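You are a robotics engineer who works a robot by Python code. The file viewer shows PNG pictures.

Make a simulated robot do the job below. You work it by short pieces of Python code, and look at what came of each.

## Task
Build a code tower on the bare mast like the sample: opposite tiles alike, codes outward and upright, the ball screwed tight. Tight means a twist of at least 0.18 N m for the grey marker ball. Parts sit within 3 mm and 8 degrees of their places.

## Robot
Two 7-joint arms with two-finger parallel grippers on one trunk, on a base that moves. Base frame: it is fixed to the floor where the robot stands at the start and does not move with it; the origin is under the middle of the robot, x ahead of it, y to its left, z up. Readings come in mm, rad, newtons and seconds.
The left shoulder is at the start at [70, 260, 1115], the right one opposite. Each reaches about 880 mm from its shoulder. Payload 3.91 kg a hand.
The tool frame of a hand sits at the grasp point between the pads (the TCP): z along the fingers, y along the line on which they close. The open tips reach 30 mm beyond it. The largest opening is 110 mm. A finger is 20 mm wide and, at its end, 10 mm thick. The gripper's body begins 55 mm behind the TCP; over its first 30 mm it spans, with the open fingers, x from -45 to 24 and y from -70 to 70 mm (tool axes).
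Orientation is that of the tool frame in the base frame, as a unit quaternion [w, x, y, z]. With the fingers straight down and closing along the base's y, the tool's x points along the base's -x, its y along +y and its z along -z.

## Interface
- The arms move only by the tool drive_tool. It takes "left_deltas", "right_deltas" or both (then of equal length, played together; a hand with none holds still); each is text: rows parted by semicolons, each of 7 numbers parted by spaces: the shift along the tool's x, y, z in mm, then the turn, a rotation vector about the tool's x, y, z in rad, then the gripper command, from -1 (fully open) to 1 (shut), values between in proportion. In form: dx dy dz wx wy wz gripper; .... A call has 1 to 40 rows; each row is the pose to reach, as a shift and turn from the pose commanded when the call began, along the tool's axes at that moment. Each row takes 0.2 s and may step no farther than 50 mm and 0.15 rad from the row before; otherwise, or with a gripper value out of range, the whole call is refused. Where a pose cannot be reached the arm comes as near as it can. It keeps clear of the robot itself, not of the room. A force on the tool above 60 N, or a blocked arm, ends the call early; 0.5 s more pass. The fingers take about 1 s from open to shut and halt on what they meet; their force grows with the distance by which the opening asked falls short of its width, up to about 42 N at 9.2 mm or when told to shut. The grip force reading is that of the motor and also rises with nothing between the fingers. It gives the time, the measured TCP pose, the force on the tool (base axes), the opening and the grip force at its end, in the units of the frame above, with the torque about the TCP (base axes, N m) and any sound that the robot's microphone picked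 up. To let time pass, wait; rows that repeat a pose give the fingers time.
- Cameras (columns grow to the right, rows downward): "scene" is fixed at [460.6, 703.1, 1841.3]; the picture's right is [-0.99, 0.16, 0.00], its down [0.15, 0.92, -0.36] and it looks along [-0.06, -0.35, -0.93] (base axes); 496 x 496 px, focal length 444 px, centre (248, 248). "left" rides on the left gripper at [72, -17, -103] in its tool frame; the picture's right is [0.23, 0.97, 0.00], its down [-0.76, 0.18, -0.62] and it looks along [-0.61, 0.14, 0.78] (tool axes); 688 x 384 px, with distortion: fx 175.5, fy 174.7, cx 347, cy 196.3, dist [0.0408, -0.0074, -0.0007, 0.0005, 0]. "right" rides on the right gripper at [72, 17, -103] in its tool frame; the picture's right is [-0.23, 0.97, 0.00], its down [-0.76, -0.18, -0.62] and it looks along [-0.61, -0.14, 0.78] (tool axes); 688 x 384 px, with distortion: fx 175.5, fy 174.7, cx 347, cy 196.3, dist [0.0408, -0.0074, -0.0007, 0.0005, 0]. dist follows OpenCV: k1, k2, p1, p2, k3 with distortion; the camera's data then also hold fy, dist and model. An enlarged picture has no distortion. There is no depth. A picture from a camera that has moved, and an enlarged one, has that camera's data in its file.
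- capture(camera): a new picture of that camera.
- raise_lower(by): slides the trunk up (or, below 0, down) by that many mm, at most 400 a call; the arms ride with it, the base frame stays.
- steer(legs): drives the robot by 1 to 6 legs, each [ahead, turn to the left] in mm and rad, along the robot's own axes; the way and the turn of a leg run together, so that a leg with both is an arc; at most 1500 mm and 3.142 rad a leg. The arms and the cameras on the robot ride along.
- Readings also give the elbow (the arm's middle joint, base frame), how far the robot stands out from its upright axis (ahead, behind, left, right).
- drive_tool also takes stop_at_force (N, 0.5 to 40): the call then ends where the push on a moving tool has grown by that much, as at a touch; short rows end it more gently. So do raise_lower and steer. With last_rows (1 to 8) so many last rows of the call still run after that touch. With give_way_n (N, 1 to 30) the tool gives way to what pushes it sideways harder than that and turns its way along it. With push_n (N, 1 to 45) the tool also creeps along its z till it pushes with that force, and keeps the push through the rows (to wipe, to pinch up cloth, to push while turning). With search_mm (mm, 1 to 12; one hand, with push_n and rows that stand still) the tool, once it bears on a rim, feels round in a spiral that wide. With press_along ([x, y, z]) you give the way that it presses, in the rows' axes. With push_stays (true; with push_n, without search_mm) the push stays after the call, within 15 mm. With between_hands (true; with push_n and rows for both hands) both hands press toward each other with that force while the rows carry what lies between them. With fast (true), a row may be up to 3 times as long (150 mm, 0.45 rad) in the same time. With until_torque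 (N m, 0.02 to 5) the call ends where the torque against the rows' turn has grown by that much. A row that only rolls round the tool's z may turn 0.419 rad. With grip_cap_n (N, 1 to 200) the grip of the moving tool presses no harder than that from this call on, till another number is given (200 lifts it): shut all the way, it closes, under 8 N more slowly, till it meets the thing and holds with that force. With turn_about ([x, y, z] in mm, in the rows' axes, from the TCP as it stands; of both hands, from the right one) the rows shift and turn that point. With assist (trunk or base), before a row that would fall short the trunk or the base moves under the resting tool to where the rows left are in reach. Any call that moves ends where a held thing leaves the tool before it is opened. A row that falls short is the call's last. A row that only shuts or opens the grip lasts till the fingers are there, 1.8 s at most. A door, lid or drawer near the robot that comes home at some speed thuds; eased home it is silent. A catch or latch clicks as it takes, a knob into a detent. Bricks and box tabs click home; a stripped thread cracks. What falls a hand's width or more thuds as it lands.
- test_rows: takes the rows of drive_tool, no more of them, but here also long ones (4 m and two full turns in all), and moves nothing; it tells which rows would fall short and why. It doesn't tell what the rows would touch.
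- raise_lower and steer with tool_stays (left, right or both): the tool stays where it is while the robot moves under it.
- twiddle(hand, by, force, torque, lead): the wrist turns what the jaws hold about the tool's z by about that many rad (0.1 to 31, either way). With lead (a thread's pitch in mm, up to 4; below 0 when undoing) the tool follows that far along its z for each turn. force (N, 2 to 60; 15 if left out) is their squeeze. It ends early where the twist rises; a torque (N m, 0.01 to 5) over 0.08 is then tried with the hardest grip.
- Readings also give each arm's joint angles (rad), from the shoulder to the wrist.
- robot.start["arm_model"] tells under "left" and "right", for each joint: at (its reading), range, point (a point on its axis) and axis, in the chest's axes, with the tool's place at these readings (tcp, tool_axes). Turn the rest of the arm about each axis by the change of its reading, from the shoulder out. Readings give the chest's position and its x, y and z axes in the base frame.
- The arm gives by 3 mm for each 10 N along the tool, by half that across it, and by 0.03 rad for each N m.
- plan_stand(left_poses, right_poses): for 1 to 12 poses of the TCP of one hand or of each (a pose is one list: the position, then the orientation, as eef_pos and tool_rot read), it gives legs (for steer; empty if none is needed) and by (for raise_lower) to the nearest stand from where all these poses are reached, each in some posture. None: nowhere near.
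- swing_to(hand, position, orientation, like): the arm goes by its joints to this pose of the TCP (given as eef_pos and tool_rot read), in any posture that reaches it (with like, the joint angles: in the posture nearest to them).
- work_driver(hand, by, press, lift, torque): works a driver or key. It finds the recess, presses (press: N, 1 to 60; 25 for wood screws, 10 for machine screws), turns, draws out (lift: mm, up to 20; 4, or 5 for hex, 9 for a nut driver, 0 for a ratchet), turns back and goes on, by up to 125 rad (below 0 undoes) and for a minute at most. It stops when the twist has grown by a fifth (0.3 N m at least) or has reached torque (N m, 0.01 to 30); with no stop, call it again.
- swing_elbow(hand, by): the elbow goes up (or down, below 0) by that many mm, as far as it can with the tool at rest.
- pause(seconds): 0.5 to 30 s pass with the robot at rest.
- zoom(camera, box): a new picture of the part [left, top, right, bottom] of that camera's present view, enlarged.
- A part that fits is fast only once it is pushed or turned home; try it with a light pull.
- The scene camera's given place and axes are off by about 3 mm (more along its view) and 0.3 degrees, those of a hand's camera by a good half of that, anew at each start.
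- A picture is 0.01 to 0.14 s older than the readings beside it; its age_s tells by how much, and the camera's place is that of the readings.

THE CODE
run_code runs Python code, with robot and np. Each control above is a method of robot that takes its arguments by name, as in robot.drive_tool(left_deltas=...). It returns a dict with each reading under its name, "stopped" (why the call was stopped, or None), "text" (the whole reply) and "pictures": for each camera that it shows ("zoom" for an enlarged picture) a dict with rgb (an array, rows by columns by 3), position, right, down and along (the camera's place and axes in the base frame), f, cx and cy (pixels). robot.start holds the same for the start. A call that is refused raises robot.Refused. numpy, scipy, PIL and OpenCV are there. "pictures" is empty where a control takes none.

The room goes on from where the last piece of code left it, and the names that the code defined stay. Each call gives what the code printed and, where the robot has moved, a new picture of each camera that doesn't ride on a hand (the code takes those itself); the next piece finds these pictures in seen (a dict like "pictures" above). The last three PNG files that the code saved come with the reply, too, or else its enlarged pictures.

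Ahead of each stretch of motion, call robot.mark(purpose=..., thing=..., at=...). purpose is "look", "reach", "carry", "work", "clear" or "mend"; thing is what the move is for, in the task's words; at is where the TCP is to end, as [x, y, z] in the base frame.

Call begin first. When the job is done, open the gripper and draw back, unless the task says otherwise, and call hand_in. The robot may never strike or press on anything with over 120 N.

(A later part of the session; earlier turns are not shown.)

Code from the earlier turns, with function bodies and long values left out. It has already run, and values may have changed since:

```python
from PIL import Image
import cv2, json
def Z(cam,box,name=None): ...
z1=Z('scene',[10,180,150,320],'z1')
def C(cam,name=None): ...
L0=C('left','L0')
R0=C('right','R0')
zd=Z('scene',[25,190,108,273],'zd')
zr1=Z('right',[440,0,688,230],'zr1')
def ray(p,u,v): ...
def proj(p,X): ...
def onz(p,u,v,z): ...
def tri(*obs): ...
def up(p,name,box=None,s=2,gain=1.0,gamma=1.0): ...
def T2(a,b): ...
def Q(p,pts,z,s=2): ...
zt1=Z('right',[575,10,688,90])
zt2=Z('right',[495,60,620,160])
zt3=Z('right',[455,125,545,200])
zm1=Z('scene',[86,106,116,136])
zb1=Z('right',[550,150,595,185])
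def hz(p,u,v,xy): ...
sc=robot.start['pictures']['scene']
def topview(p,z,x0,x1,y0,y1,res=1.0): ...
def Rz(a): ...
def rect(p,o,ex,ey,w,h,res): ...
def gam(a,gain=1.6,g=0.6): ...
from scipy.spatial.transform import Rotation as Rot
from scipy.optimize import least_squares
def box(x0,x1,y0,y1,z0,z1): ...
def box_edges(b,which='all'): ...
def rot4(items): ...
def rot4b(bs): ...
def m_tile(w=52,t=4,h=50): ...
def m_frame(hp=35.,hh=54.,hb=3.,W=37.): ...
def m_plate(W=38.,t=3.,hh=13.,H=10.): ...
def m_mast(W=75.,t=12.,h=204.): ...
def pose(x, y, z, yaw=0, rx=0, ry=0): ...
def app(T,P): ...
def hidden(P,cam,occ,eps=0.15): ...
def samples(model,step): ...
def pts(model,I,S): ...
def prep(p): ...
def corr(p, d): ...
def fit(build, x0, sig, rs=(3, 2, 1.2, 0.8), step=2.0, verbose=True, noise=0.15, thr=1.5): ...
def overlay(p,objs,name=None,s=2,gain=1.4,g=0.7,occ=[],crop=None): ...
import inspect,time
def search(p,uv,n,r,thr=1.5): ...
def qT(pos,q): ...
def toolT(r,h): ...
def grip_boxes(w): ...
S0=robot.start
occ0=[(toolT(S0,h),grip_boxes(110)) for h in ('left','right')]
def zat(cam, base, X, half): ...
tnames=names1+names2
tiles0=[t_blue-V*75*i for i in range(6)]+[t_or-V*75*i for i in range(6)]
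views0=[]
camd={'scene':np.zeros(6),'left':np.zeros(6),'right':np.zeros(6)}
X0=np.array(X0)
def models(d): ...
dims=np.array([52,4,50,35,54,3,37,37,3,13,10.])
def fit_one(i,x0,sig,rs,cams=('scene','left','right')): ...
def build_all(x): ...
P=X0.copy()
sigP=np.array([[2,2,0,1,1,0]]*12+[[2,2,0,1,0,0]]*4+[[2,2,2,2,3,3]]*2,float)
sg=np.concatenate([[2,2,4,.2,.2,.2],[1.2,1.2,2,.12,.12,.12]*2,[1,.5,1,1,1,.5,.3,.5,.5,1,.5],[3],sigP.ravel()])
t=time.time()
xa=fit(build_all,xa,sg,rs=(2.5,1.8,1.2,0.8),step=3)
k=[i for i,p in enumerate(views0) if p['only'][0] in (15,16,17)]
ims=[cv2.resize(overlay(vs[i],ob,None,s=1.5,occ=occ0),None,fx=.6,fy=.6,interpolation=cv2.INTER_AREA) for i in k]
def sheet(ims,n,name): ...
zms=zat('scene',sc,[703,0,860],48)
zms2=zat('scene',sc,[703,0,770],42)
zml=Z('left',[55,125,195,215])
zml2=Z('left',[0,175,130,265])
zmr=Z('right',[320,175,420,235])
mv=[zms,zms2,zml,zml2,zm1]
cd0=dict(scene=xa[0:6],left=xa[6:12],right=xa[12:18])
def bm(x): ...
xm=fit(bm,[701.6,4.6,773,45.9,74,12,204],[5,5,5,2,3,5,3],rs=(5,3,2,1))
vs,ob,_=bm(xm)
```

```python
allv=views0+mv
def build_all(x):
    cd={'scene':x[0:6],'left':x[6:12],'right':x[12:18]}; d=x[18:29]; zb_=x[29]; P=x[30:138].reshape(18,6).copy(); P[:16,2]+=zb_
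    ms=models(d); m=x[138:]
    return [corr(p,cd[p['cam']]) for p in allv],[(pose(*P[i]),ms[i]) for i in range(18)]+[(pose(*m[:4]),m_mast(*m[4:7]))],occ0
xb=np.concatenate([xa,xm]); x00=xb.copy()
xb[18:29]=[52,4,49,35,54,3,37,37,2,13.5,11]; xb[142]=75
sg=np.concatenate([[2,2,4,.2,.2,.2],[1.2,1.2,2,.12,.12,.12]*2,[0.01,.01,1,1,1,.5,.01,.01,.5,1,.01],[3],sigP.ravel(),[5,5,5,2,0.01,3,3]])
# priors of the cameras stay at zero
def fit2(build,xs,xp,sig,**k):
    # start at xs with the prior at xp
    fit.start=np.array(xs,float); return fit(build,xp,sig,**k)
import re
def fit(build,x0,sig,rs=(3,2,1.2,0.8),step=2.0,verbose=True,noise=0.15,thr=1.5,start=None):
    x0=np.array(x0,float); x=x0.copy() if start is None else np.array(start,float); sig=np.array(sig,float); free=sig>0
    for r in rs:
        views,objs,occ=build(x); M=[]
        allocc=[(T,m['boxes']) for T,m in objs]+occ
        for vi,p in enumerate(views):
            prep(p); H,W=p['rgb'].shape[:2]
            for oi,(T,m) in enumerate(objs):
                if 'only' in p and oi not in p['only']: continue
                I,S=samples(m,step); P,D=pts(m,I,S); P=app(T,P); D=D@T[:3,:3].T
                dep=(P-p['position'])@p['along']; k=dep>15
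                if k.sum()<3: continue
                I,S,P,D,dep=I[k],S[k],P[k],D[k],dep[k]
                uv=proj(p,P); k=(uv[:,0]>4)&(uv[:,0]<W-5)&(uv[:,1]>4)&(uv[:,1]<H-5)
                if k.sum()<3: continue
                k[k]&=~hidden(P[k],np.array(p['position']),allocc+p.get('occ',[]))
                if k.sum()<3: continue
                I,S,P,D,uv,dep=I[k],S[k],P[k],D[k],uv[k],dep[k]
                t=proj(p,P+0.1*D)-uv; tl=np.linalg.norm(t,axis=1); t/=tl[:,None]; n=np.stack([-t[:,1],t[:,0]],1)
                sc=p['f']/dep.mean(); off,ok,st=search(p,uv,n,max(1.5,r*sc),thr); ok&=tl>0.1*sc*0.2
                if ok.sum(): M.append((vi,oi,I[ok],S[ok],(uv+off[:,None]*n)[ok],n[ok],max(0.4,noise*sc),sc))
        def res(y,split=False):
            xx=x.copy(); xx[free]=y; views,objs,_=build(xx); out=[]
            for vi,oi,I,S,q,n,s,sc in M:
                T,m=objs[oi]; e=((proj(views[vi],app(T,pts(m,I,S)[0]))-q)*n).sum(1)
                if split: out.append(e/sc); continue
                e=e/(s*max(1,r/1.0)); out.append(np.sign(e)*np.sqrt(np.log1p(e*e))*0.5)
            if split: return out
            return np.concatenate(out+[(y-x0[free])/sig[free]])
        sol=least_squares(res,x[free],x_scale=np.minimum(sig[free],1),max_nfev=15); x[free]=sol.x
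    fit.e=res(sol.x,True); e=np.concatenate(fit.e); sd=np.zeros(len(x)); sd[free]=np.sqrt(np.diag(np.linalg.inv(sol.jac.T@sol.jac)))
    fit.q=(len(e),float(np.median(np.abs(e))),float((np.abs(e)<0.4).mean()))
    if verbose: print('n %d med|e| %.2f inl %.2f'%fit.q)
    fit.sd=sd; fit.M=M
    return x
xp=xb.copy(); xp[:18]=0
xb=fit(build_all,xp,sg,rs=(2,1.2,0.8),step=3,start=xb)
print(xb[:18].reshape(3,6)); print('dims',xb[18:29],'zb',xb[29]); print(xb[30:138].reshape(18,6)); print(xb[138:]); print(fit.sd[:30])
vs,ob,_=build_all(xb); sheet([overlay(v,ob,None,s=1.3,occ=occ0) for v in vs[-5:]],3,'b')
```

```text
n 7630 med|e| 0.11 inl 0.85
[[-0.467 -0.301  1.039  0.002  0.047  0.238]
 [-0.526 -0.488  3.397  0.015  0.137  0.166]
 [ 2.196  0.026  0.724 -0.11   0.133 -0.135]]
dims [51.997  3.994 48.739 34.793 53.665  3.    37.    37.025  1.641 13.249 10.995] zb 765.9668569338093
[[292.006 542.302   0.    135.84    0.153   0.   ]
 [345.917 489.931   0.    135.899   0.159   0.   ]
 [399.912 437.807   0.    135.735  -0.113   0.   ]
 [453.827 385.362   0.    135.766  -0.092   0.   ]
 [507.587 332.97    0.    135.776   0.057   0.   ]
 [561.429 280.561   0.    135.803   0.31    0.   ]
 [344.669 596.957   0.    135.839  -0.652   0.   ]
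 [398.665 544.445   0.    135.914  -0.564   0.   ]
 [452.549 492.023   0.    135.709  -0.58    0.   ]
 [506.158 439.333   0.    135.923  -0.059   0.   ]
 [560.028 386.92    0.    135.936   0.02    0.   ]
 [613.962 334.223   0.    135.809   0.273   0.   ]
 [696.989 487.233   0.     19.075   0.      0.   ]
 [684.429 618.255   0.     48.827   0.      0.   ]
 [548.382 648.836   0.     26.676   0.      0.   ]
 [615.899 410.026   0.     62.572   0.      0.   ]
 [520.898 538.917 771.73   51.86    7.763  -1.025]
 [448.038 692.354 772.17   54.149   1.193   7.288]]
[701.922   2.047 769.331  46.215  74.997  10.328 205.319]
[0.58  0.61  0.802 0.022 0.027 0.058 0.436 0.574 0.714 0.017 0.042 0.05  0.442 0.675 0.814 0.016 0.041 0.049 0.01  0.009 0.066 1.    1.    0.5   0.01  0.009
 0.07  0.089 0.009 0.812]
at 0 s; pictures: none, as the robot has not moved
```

View /workdir/runs/start0/b.png

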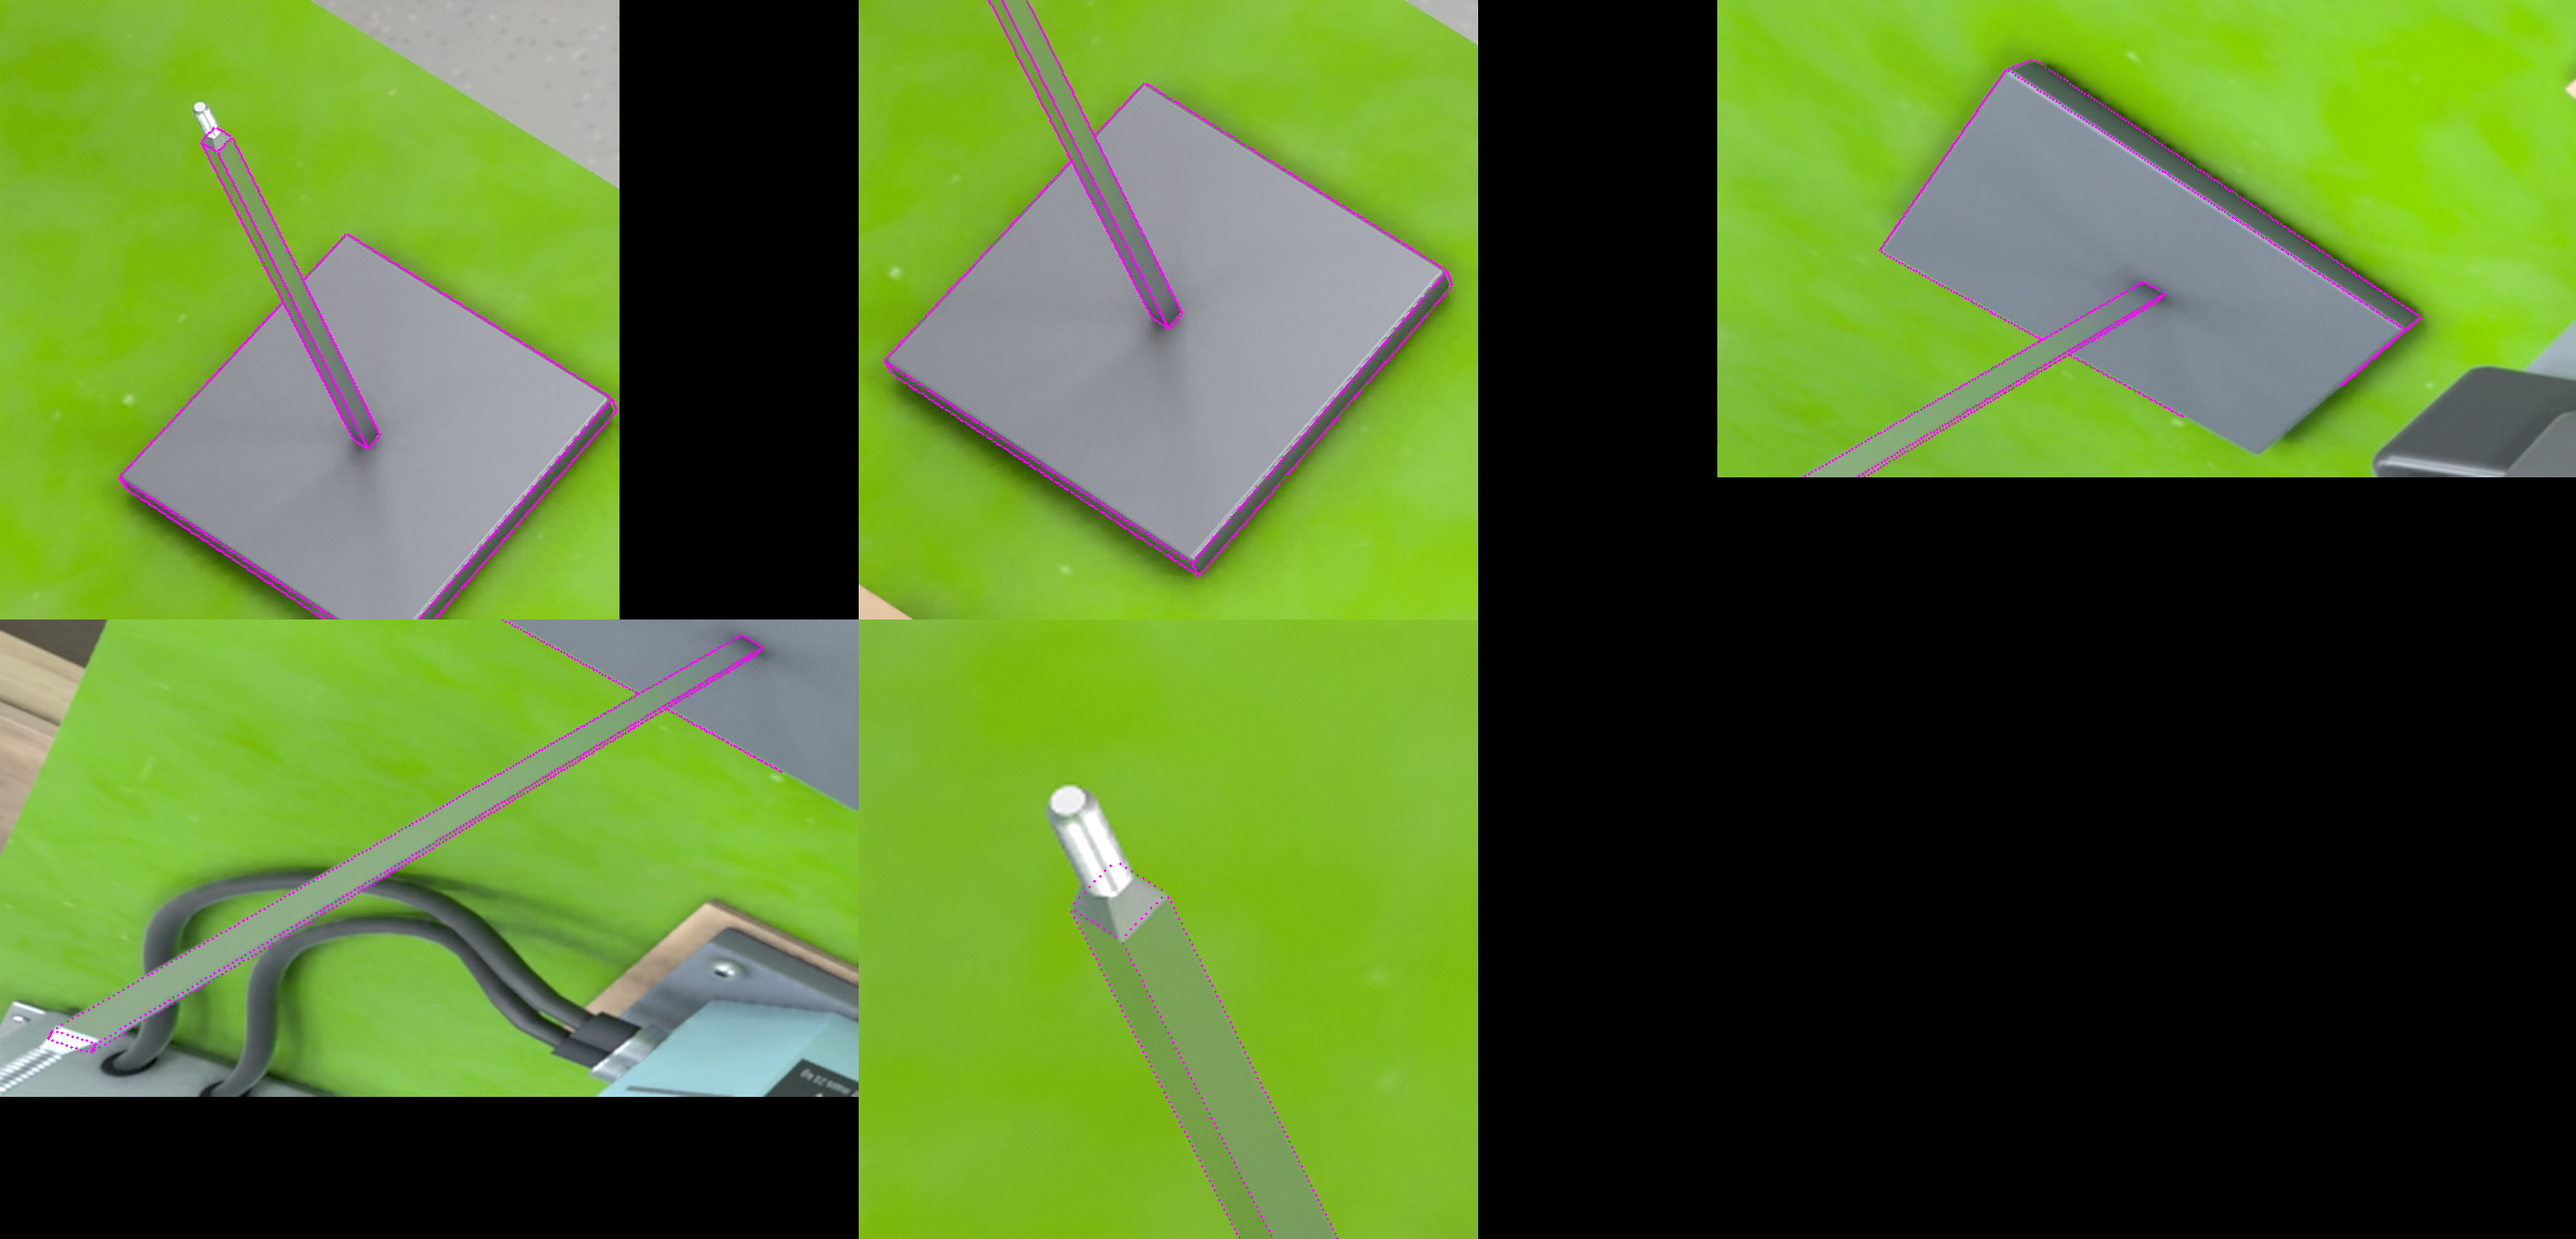

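```python
def rot4(items):
    out=[]
    for k in range(4):
        R=np.round(Rz(k*np.pi/2))
        for e in items: out.append(np.array(e,float)@R.T)
    return out
xb=fit(build_all,xp,sg,rs=(1.5,0.8),step=3,start=xb)
print(xb[:18].reshape(3,6)); print('dims',xb[18:29],'zb',xb[29]); print(xb[138:])
camd=dict(scene=xb[0:6].copy(),left=xb[6:12].copy(),right=xb[12:18].copy()); dims=xb[18:29].copy()
P0=xb[30:138].reshape(18,6).copy(); P0[:16,2]+=xb[29]; mast0=xb[138:].copy()
def CP(p): return corr(p,camd[p['cam']])
zs1=Z('scene',[26,196,82,252]); zs2=Z('scene',[48,216,104,272]); 
for p in (zs1,zs2,z1): p['cam']='scene'; prep(p)
def tower(x,y,z,yaw,pit,hh,d=None):
    d=dims if d is None else d
    ob=[]
    for k in range(3):
        ob.append((pose(x,y,z+k*pit,yaw),m_frame(*d[3:7]))); ob.append((pose(x,y,z+k*pit+hh,yaw),m_plate(*d[7:11])))
        for j in range(4): ob.append((pose(x,y,z+k*pit,yaw+90*j)@pose(0,31.5,d[5]),m_tile(*d[:3])))
    return ob
def bs(x): return [CP(p) for p in (zs1,zs2,z1)],tower(*x)+[(pose(*x[:4]),dict(boxes=[box(-75,75,-75,75,-10,0)],edges=box_edges(box(-75,75,-75,75,-10,0))))],[]
o=CP(z1); 
for z in (790,795,800): Q(o,[(361,151),(364,346),(145,368),(149,172)],z,s=1)
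for z in (990,995,1000,1005): Q(CP(dict(zd,cam='scene')),[(252,72),(247,264),(27,287),(39,94)],z,s=1)
```

```text
n 7633 med|e| 0.11 inl 0.85
[[-0.393 -0.299  0.764  0.007  0.043  0.24 ]
 [-0.451 -0.326  3.158  0.012  0.129  0.152]
 [ 2.06  -0.072  0.648 -0.127  0.148 -0.121]]
dims [51.997  3.994 48.979 35.089 53.979  3.343 37.    37.025  2.086 13.78  10.995] zb 765.9230420552499
[701.887   2.174 769.854  46.212  74.997  10.316 205.258]
c [812.371 251.921 790.   ] sides [149.928 151.182 149.452 153.398] ang [87.66  86.675 88.513 86.874]
c [810.698 254.065 795.   ] sides [149.214 150.462 148.741 152.668] ang [87.66  86.675 88.513 86.874]
c [809.026 256.209 800.   ] sides [148.501 149.743 148.03  151.938] ang [87.66  86.675 88.513 86.874]
c [812.309 252.221 990.   ] sides [74.876 75.483 74.74  75.183] ang [87.569 87.183 87.34  87.286]
c [810.244 254.867 995.   ] sides [74.436 75.04  74.3   74.741] ang [87.569 87.183 87.34  87.286]
c [ 808.178  257.514 1000.   ] sides [73.996 74.596 73.861 74.299] ang [87.569 87.183 87.34  87.286]
c [ 806.113  260.16  1005.   ] sides [73.556 74.152 73.422 73.857] ang [87.569 87.183 87.34  87.286]
at 0 s; pictures: 075_zoom.png, 076_zoom.png
```

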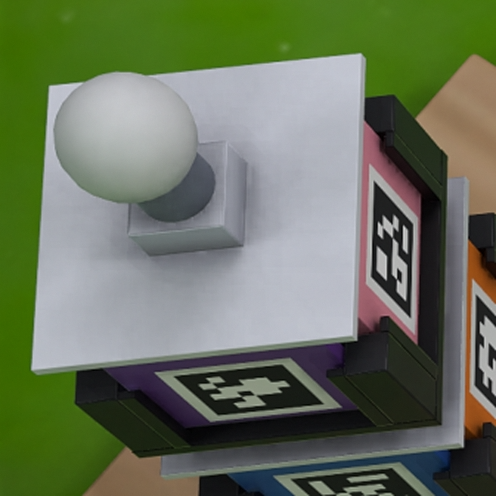

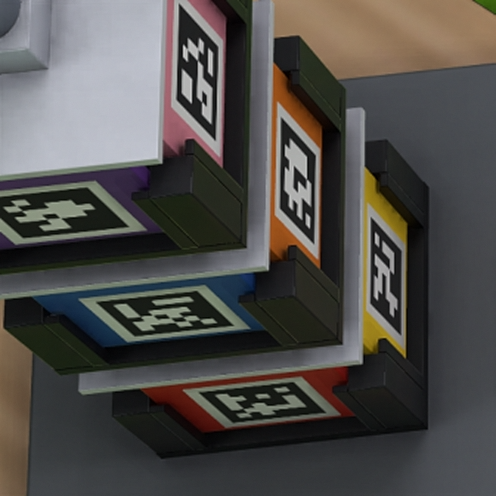

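```python
best=None
for pit in (68,70,72):
    x=fit(bs,[808.2,257.5,1000-2*pit-56,-2.7,pit,54],[3,3,6,1,3,2],rs=(3,2,1),step=3); print(x)
    if best is None or fit.q[2]>best[0]: best=(fit.q[2],x)
xs=best[1]; vs,ob,_=bs(xs); sheet([overlay(v,ob,None,s=1.8) for v in vs[:2]],2,'a')
def face(p,T):  # tile seen from its code side (+y of T)
    return rect(p,app(T,[0,2,24.5]),-T[:3,0],-T[:3,2],56,52,0.25)
ims=[]
for k,(p1,p2) in enumerate([(zs2,zs2),(zs2,zs2),(zs1,zs1)]):
    for j in (0,1): ims.append(face(CP(p1),ob[k*6+2+j][0]))
order=['red','yellow','blue','orange','purple','pink']
rowA=[];rowB=[]
zall=[dict(z,cam='right') for z in (zt1,zt2,zt3,zr1)]
for n in order:
    for row,i in zip((rowA,rowB),[i for i in range(12) if tnames[i]==n]):
        T=pose(*P0[i]); c=app(T,[0,0,25]); cand=[]
        for p in zall+[v for v in views0 if v['cam']=='right' and v['only']==[i]]:
            q=CP(p); u,v=proj(q,c)[0]; cand.append((min(u,688-u,v,382-v),id(q),q))
        row.append(face(max(cand)[2],T))
sheet(ims+rowA+rowB,6,'b')
```

```text
n 2716 med|e| 0.20 inl 0.72
[812.686 251.962 791.569  -2.543  70.515  54.841]
n 2718 med|e| 0.20 inl 0.71
[812.722 251.916 791.422  -2.542  70.543  54.819]
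n 2710 med|e| 0.20 inl 0.71
[812.793 251.817 791.064  -2.548  70.626  54.814]
at 0 s; pictures: a.png, b.png
```

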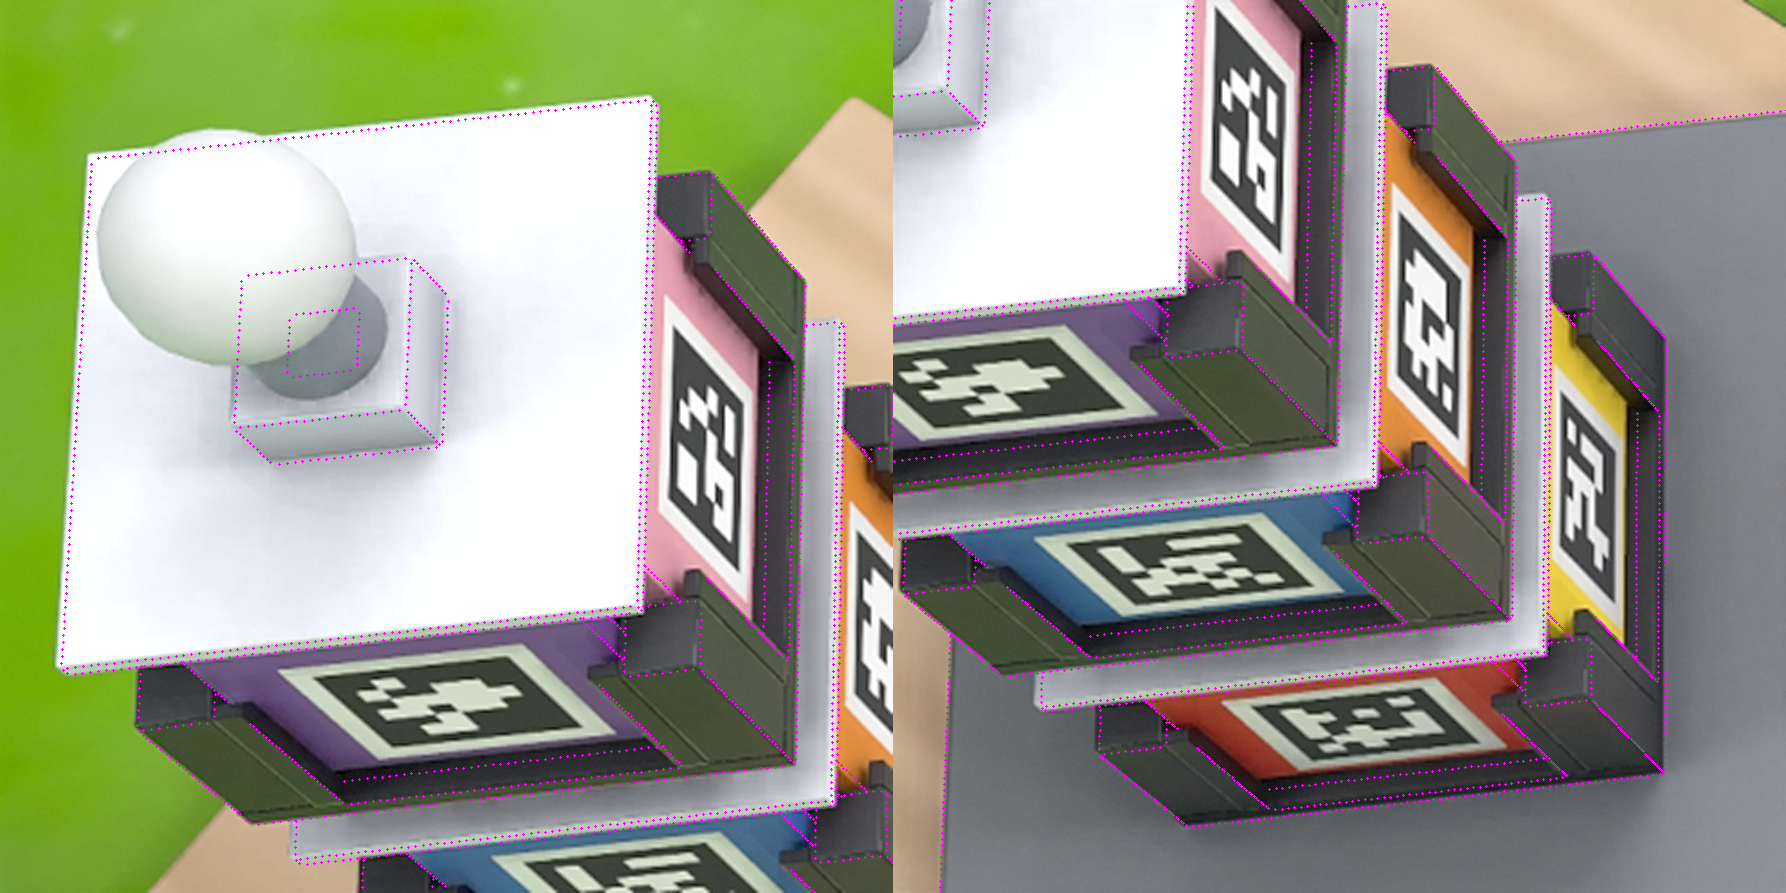

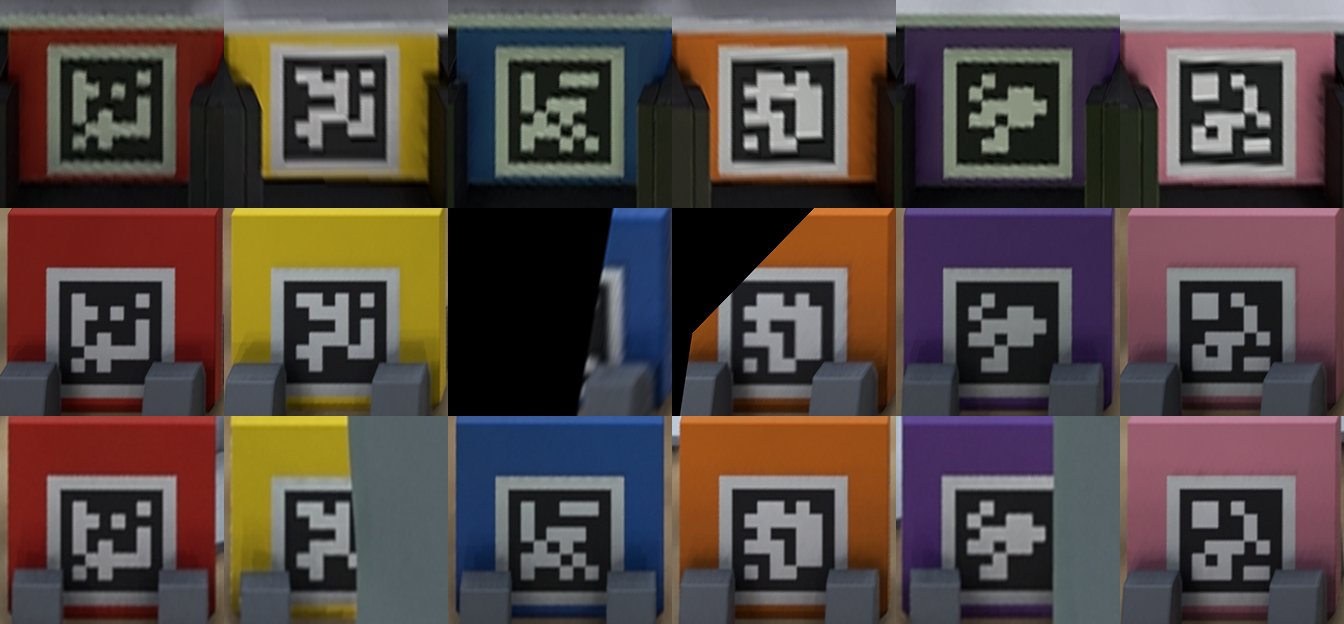

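```python
AM=robot.start['arm_model']
def FK(h,q,full=False):
    m=AM[h]; T=np.eye(4); Ps=[];As=[]
    for i in range(7):
        a=np.array(m['axis'][i]);a/=np.linalg.norm(a); p=np.array(m['point'][i])
        Ps.append(app(T,p)); As.append(T[:3,:3]@a)
        R=Rot.from_rotvec(a*(q[i]-m['at'][i])).as_matrix(); J=np.eye(4); J[:3,:3]=R; J[:3,3]=p-R@p; T=T@J
    E=np.eye(4); E[:3,:3]=np.array(m['tool_axes']).T; E[:3,3]=m['tcp']; E=T@E
    return (E,np.array(Ps),np.array(As)) if full else E
def IK(h,Tc,q0,it=60,center=0.3):
    rg=np.array(AM[h]['range']); q=np.array(q0,float); mid=rg.mean(1); hw=(rg[:,1]-rg[:,0])/2
    for k in range(it):
        E,Ps,As=FK(h,q,True); e=np.r_[(Tc[:3,3]-E[:3,3])/200,Rot.from_matrix(Tc[:3,:3]@E[:3,:3].T).as_rotvec()]
        J=np.vstack([np.cross(As,E[:3,3]-Ps).T/200,As.T]); Ji=J.T@np.linalg.inv(J@J.T+1e-3*np.eye(6))
        z=-center*((q-mid)/hw)**5*(k<it-8); dq=Ji@e+(np.eye(7)-Ji@J)@z; dq*=min(1,0.3/np.abs(dq).max()); q=np.clip(q+dq,rg[:,0],rg[:,1])
    E,Ps,_=FK(h,q,True); err=np.linalg.norm(Tc[:3,3]-E[:3,3])+200*np.linalg.norm(Rot.from_matrix(Tc[:3,:3]@E[:3,:3].T).as_rotvec())
    return q,err,np.minimum(q-rg[:,0],rg[:,1]-q),Ps
def G(p,az,pitch=0.,roll=0.):
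    # tool pose: az = direction in which the camera side (+x) points / in which the fingers lean; pitch from straight down (deg)
    a,t=np.radians(az),np.radians(pitch); f=np.array([np.cos(a),np.sin(a),0]); upv=np.array([0,0,1.])
    z=np.sin(t)*f-np.cos(t)*upv; x=np.cos(t)*f+np.sin(t)*upv
    T=np.eye(4); T[:3,:3]=np.stack([x,np.cross(z,x),z],1); T[:3,3]=p; return T
def dirv(az): return np.array([np.cos(np.radians(az)),np.sin(np.radians(az)),0])
qL=np.array(AM['left']['at']); print(FK('left',qL))
E,Ps,As=FK('left',qL,True); print(np.linalg.norm(Ps[3]-Ps[1]),np.linalg.norm(Ps[5]-Ps[3]))
def study(bx,by,hd,cz,show=True):
    Cinv=np.linalg.inv(pose(bx,by,cz,hd)); out=[]
    def t(n,T,seed=qL):
        best=None
        for d7 in (0,-2.3,-4.6):
            s=seed.copy(); s[6]+=d7; q,err,mg,Ps=IK('left',Cinv@T,s,40)
            sc_=(err<2,mg.min())
            if best is None or sc_>best[0]: best=(sc_,q,err,mg,Ps)
            if err<2 and mg.min()>0.25: break
        _,q,err,mg,Ps=best
        if show: print('%-14s'%n,q.round(2),'err %.0f margin %.2f j%d'%(err,mg.min(),mg.argmin()+1),app(pose(bx,by,cz,hd),Ps[3]).round())
    for i in (0,5,11):
        for az in (135.8,-44.2): t('tile%d %d'%(i,az),G([*P0[i,:2],830],az))
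    for i in (12,13,14):
        t('slot%d'%i,G(np.r_[P0[i,:2],835]+31*dirv(P0[i,3]),P0[i,3]+90))
        t('frame%d'%i,G(np.r_[P0[i,:2],797]-42*dirv(P0[i,3]),P0[i,3],55))
    for i in (15,16,17): t('plate%d'%i,G(np.r_[P0[i,:2],797]-15*dirv(P0[i,3]),P0[i,3],55))
    for z in (800,1040): t('mast%d'%z,G(np.r_[mast0[:2],z]-42*dirv(-43.8),-43.8,55))
    t('ball',G([702,2,1040],90))
study(130,0,0,1115)
```

```text
[[ -1.   -0.    0.  418.8]
 [ -0.    1.    0.  476.3]
 [  0.    0.   -1.  -77.4]
 [  0.    0.    0.    1. ]]
379.7423073611894 279.30588966221245
tile0 135      [ 0.41  2.09 -1.17  2.41 -0.75 -0.13  1.18] err 0 margin 0.10 j4 [ 146.  603. 1270.]
tile0 -44      [ 0.43  2.09 -1.18  2.41 -0.77 -0.13 -1.96] err 0 margin 0.10 j4 [ 143.  603. 1267.]
tile5 135      [-1.09  2.56  0.7   2.18 -0.87  0.02  2.23] err 0 margin 0.01 j2 [ 501.  451. 1246.]
tile5 -44      [-1.09  2.56  0.69  2.18 -0.87  0.02 -0.91] err 0 margin 0.00 j2 [ 501.  451. 1247.]
tile11 135     [-1.07  2.5   0.62  1.96 -0.85  0.15  1.98] err 0 margin 0.06 j2 [ 488.  470. 1244.]
tile11 -44     [-1.06  2.51  0.6   1.96 -0.83  0.15 -1.16] err 0 margin 0.05 j2 [ 489.  469. 1246.]
slot12         [-1.15  2.53  0.38  1.24 -0.72  0.59  1.02] err 5 margin 0.00 j1 [ 501.  467. 1218.]
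frame12        [-1.15  2.27  0.12  2.07  0.22 -1.05 -0.8 ] err 21 margin 0.00 j1 [ 437.  548. 1187.]
slot13         [-1.15  2.47  0.03  0.94 -0.39  0.88  1.48] err 52 margin 0.00 j1 [ 483.  495. 1207.]
frame13        [-1.15  2.36  0.27  1.85 -0.74 -0.93  0.29] err 44 margin 0.00 j1 [ 462.  522. 1199.]
slot14         [-0.86  2.16  0.04  1.39 -0.72  0.51  0.81] err 0 margin 0.29 j1 [ 382.  573. 1230.]
frame14        [-0.08  1.75 -1.05  2.08  0.54 -0.73 -1.4 ] err 0 margin 0.43 j4 [ 219.  637. 1156.]
plate15        [-1.15  2.57  0.53  2.14 -1.47 -0.53  1.71] err 234 margin 0.00 j1 [ 509.  453. 1223.]
plate16        [-1.15  2.13 -0.03  2.35  0.88 -1.61 -1.1 ] err 98 margin 0.00 j1 [ 394.  582. 1168.]
plate17        [-0.21  1.82 -1.    2.13  0.37 -1.1  -0.9 ] err 0 margin 0.38 j4 [ 231.  633. 1179.]
mast800        [-1.15  2.52  1.43  2.   -0.85 -0.25  3.  ] err 759 margin 0.00 j1 [ 499.  455. 1244.]
mast1040       [-0.87  2.57  1.17  2.05 -0.97 -0.05  3.  ] err 645 margin 0.00 j2 [ 463.  442. 1320.]
ball           [-1.    2.57  1.19  1.52 -1.22  0.59  1.52] err 344 margin 0.00 j2 [ 487.  442. 1285.]
at 0 s; pictures: none, as the robot has not moved
```

```python
def bFK(h,Qs):
    m=AM[h]; n=len(Qs); R=np.tile(np.eye(3),(n,1,1)); t=np.zeros((n,3)); Ps=[];As=[]
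    for i in range(7):
        a=np.array(m['axis'][i]);a/=np.linalg.norm(a); p=np.array(m['point'][i]); Ps.append(R@p+t); As.append(R@a)
        K=np.array([[0,-a[2],a[1]],[a[2],0,-a[0]],[-a[1],a[0],0]]); d=(Qs[:,i]-m['at'][i])[:,None,None]
        Ri=np.eye(3)+np.sin(d)*K+(1-np.cos(d))*(K@K); t=t+np.einsum('nij,nj->ni',R,p-Ri@p); R=R@Ri
    return R@np.array(m['tcp'])+t,R@np.array(m['tool_axes']).T,np.stack(Ps,1),np.stack(As,1)
def bIK(h,Tc,Qs,it=50,center=0.15):
    rg=np.array(AM[h]['range']); Qs=np.array(Qs,float); mid=rg.mean(1); hw=(rg[:,1]-rg[:,0])/2; Tc=np.broadcast_to(Tc,(len(Qs),4,4))
    for k in range(it+1):
        p,R,Ps,As=bFK(h,Qs); e=np.concatenate([(Tc[:,:3,3]-p)/200,Rot.from_matrix(Tc[:,:3,:3]@R.transpose(0,2,1)).as_rotvec()],1)
        if k==it: break
        J=np.concatenate([np.cross(As,p[:,None]-Ps)/200,As],2).transpose(0,2,1); W=np.ones_like(Qs)
        for rep in range(2):
            Jw=J*W[:,None,:]; Ji=Jw.transpose(0,2,1)@np.linalg.inv(Jw@Jw.transpose(0,2,1)+1e-3*np.eye(6))
            z=-center*((Qs-mid)/hw)**7*(k<it-8)*W; dq=np.einsum('nij,nj->ni',Ji,e)+z-np.einsum('nij,nj->ni',Ji@Jw,z)
            W=W*~(((Qs<=rg[:,0]+1e-6)&(dq<0))|((Qs>=rg[:,1]-1e-6)&(dq>0)))
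        dq*=np.minimum(1,0.4/np.maximum(np.abs(dq).max(1),1e-9))[:,None]; Qs=np.clip(Qs+dq,rg[:,0],rg[:,1])
    return Qs,200*np.linalg.norm(e,axis=1),np.minimum(Qs-rg[:,0],rg[:,1]-Qs),Ps
rng=np.random.default_rng(0)
def needed(mdir=-43.8,pitch=55):
    L=[]
    for i in (0,5,6,11): L.append(('tile%d'%i,G([*P0[i,:2],830],135.8)))
    for i in (12,13,14): L.append(('slot%d'%i,G(np.r_[P0[i,:2],850]+31*dirv(P0[i,3]),P0[i,3]+90)))
    for i in (12,13,14): L.append(('frame%d'%i,G(np.r_[P0[i,:2],797]-42*dirv(P0[i,3]),P0[i,3],pitch)))
    for i in (15,16,17): L.append(('plate%d'%i,G(np.r_[P0[i,:2],797]-15*dirv(P0[i,3]),P0[i,3],pitch)))
    for z in (800,1040): L.append(('mast%d'%z,G(np.r_[mast0[:2],z]-42*dirv(mdir),mdir,pitch)))
    L.append(('ball',G([702,2,1040],90))); return L
def study(h,bx,by,hd,cz,L,n=60):
    C_=pose(bx,by,cz,hd); Ci=np.linalg.inv(C_); rg=np.array(AM[h]['range'])
    Qs=rng.uniform(rg[:,0],rg[:,1],(n*len(L),7)); Ts=np.repeat(np.array([Ci@T for _,T in L]),n,0)
    Qs,err,mg,Ps=bIK(h,Ts,Qs)
    for i,(nm,T) in enumerate(L):
        s=slice(i*n,(i+1)*n); q,e,m,el=Qs[s],err[s],mg[s].min(1),app(C_,Ps[s,3]); ok=np.where(e<2)[0]
        if not len(ok): print('%-9s none %.0f'%(nm,e.min())); continue
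        shown=[]
        for j in ok[np.argsort(-m[ok])]:
            if all(np.abs(q[j]-q[k])[:6].max()>0.9 for k in shown) and len(shown)<3:
                shown.append(j); print('%-9s'%(nm if len(shown)==1 else ''),q[j].round(2),'m %.2f'%m[j],el[j].round())
study('left',130,0,0,1115,needed())
```

```text
tile0     [-0.37  2.32 -1.1   2.41  0.01 -0.15  1.11] m 0.11 [ 299.  556. 1331.]
          [ 2.4   0.69  1.97  2.41  0.46 -0.14  1.07] m 0.10 [ 394.  524. 1307.]
          [ 0.68  2.04 -1.26  2.42 -0.95 -0.12  1.2 ] m 0.10 [ 116.  610. 1234.]
tile5     [ 1.83  0.72 -2.05  2.17 -1.21 -0.01  2.2 ] m 0.26 [ 495.  489. 1180.]
          [-1.1   2.55  0.72  2.18 -0.89  0.02  2.23] m 0.02 [ 500.  454. 1242.]
          [ 2.1  -0.4   2.53  2.19  0.72  0.03  2.38] m 0.00 [ 520.  128. 1271.]
tile6     [ 0.75  1.93 -1.17  2.16 -1.11  0.01  1.09] m 0.36 [ 136.  624. 1201.]
          [1.92 0.5  1.85 2.16 1.03 0.02 1.32] m 0.35 [ 501.  469. 1216.]
          [-0.17  2.2  -0.93  2.18 -0.35  0.06  1.17] m 0.34 [ 253.  580. 1313.]
tile11    [ 1.83  0.79 -2.06  1.93 -1.23  0.06  1.9 ] m 0.24 [ 479.  511. 1173.]
          [-1.07  2.5   0.63  1.96 -0.85  0.15  1.98] m 0.06 [ 488.  472. 1243.]
          [ 1.95 -0.35  2.28  1.96  0.92  0.14  2.42] m 0.05 [ 545.  153. 1232.]
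slot12    [1.81 0.11 2.14 1.15 1.11 0.46 2.18] m 0.36 [ 566.  327. 1189.]
          [ 1.79  0.75 -2.12  1.08 -1.29  0.33  0.66] m 0.18 [ 491.  499. 1164.]
          [-1.13  2.53  0.38  1.25 -0.75  0.61  1.01] m 0.02 [ 498.  468. 1225.]
slot13    [1.7  0.58 2.31 0.51 1.22 0.75 2.8 ] m 0.20 [ 503.  488. 1134.]
          [ 1.28  0.53  0.    0.29  1.31 -1.72 -2.54] m 0.16 [ 522.  451. 1050.]
          [ 1.29  0.74  0.22  0.21 -1.32 -1.59 -0.17] m 0.15 [ 471.  521. 1068.]
slot14    [1.94 0.45 2.1  1.36 0.94 0.46 1.74] m 0.46 [ 514.  448. 1218.]
          [-0.81  2.22 -0.07  1.42 -0.63  0.56  0.87] m 0.34 [ 385.  563. 1249.]
          [ 1.92  1.23 -2.13  1.23 -1.39  0.18  0.45] m 0.08 [ 349.  607. 1151.]
frame12   [ 0.06  0.36  0.4   2.06 -0.73 -1.16 -2.26] m 0.45 [249. 406. 768.]
          [ 0.2   1.14 -0.5   2.07 -0.33 -1.06 -1.53] m 0.44 [260. 597. 951.]
          [ 0.99  1.3  -1.55  2.07 -0.14 -1.04 -1.28] m 0.44 [ 310.  616. 1044.]
frame13   [ 0.2   1.   -0.25  1.85 -0.58 -1.34 -1.3 ] m 0.66 [272. 575. 916.]
          [ 1.43  1.18 -1.9   1.82 -0.96 -1.11 -0.22] m 0.51 [ 369.  598. 1081.]
          [ 0.44 -0.02  0.56  1.83  0.88 -1.02  2.33] m 0.38 [384. 270. 783.]
frame14   [-0.34  0.55  0.89  2.06 -0.98 -0.79 -1.96] m 0.45 [114. 479. 817.]
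          [-0.57  1.85 -0.73  2.07  0.72 -0.75 -1.33] m 0.44 [ 265.  629. 1174.]
          [ 0.61  1.72 -1.6   2.08  0.41 -0.72 -1.45] m 0.43 [ 185.  639. 1135.]
plate15   [ 0.36 -0.4   0.18  2.06  1.44 -0.46  2.1 ] m 0.00 [353. 117. 798.]
plate16   [-0.16  1.29 -0.45  2.33 -0.05 -1.62 -1.22] m 0.18 [208. 619. 993.]
          [ 0.67  1.42 -1.49  2.33  0.23 -1.62 -1.2 ] m 0.18 [ 256.  629. 1048.]
          [-0.23  0.62  0.36  2.34 -0.98 -1.61 -1.29] m 0.18 [159. 488. 815.]
plate17   [ 1.51  0.41  2.11  2.12  1.04 -1.26  0.13] m 0.40 [ 535.  435. 1079.]
          [-0.17  0.28  1.1   2.12 -0.82 -1.18 -2.22] m 0.39 [154. 391. 762.]
          [ 0.87 -0.01  1.9   2.13 -0.48 -1.36  2.36] m 0.38 [482. 284. 862.]
mast800   [ 0.54  0.33 -0.65  1.96 -0.91 -0.88 -2.01] m 0.56 [408. 365. 815.]
          [ 1.11  0.56 -1.56  1.98 -0.37 -0.76 -1.64] m 0.53 [502. 435. 966.]
mast1040  [ 1.71  0.51 -1.38  2.15 -1.08 -0.49 -0.78] m 0.36 [ 542.  416. 1168.]
ball      [ 2.2  -0.16 -2.14  1.16 -1.2   0.83  1.3 ] m 0.24 [ 509.  173. 1317.]
at 0 s; pictures: none, as the robot has not moved
```

```python
zq=Z('scene',[346,280,496,430]); up(zq,'a',s=2,gain=2,gamma=0.6)
zq2=Z('scene',[280,130,420,330]); up(zq2,'b',s=2,gain=1.3,gamma=0.7)
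zq3=Z('right',[230,0,470,230]); up(zq3,'c',s=1.6,gain=1.3,gamma=0.7)
print([onz(R0,u,v,0) for u,v in [(346,137),(347,160),(325,66),(263,0),(399,0)]])
```

```text
[array([672.695, -90.012,   0.   ]), array([ 845.272, -123.325,    0.   ]), array([ 267.61 , -112.107,    0.   ]), array([ -21.009, -315.467,    0.   ]), array([120.124, 291.029,   0.   ])]
at 0 s; pictures: a.png, b.png, c.png
```

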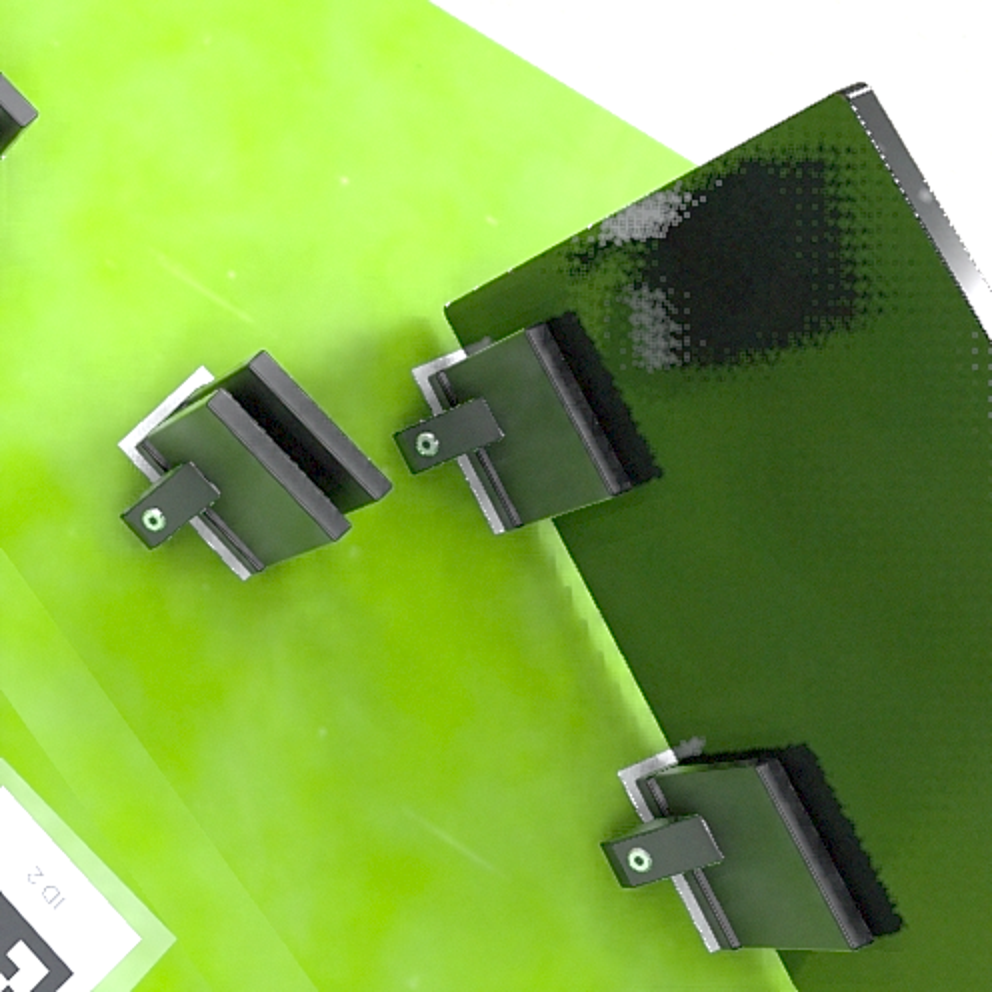

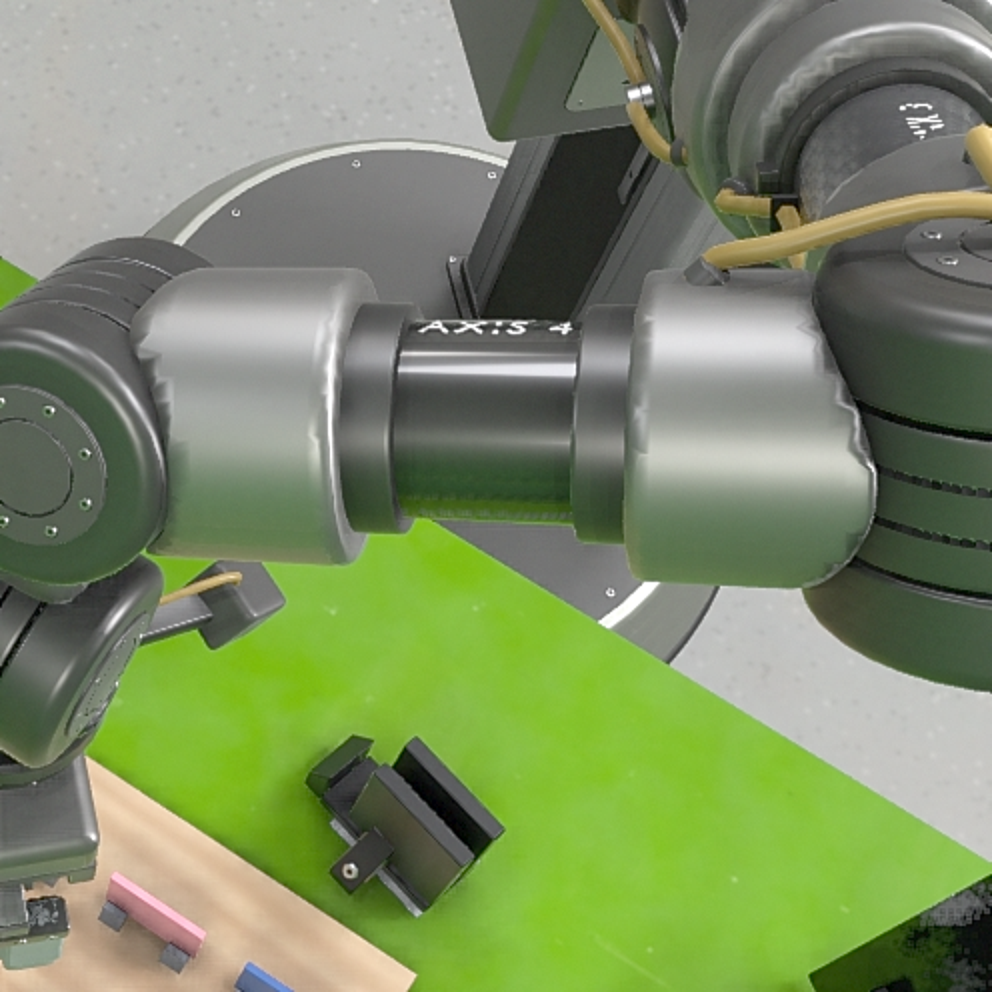

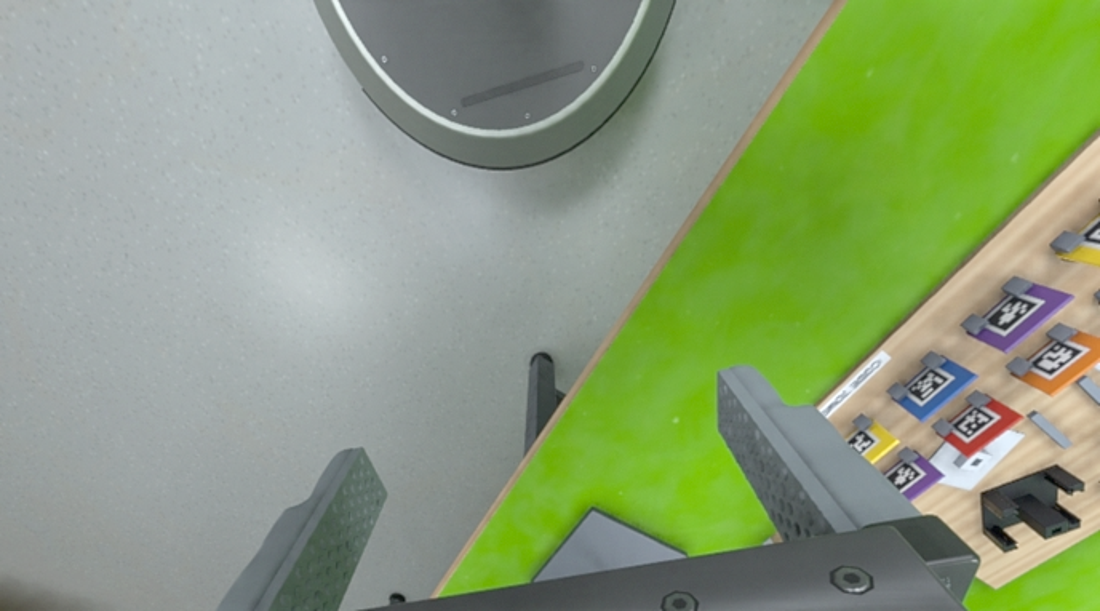

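```python
zfr=Z('right',[395,125,525,235]); zfr['cam']='right'
TR=toolT(S0,'right')
q=CP(zfr)
a=rect(q,app(TR,[10,70,-10]),TR[:3,1],TR[:3,2],50,100,0.1); b=rect(q,app(TR,[0,55,-10]),TR[:3,0],TR[:3,2],50,100,0.1)
for im in (a,b):
    for k in range(0,1000,100): im[k,:]=(255,0,0)
    for k in range(0,500,50): im[:,k][::3]=(255,255,0)
sheet([gam(a,1.5,.8),gam(b,1.5,.8)],2,'a')
# ball
zbs=zat('scene',sc,[620,549,789],12); zbl=zat('left',L0,[620,549,785],14); zb1['cam']='right'
up(zbs,'b',s=1.5); 
zst=Z('left',[0,238,30,268]); zst['cam']='left'; up(zst,'c',s=1.5)
```

```text
at 0 s; pictures: a.png, b.png, c.png
```

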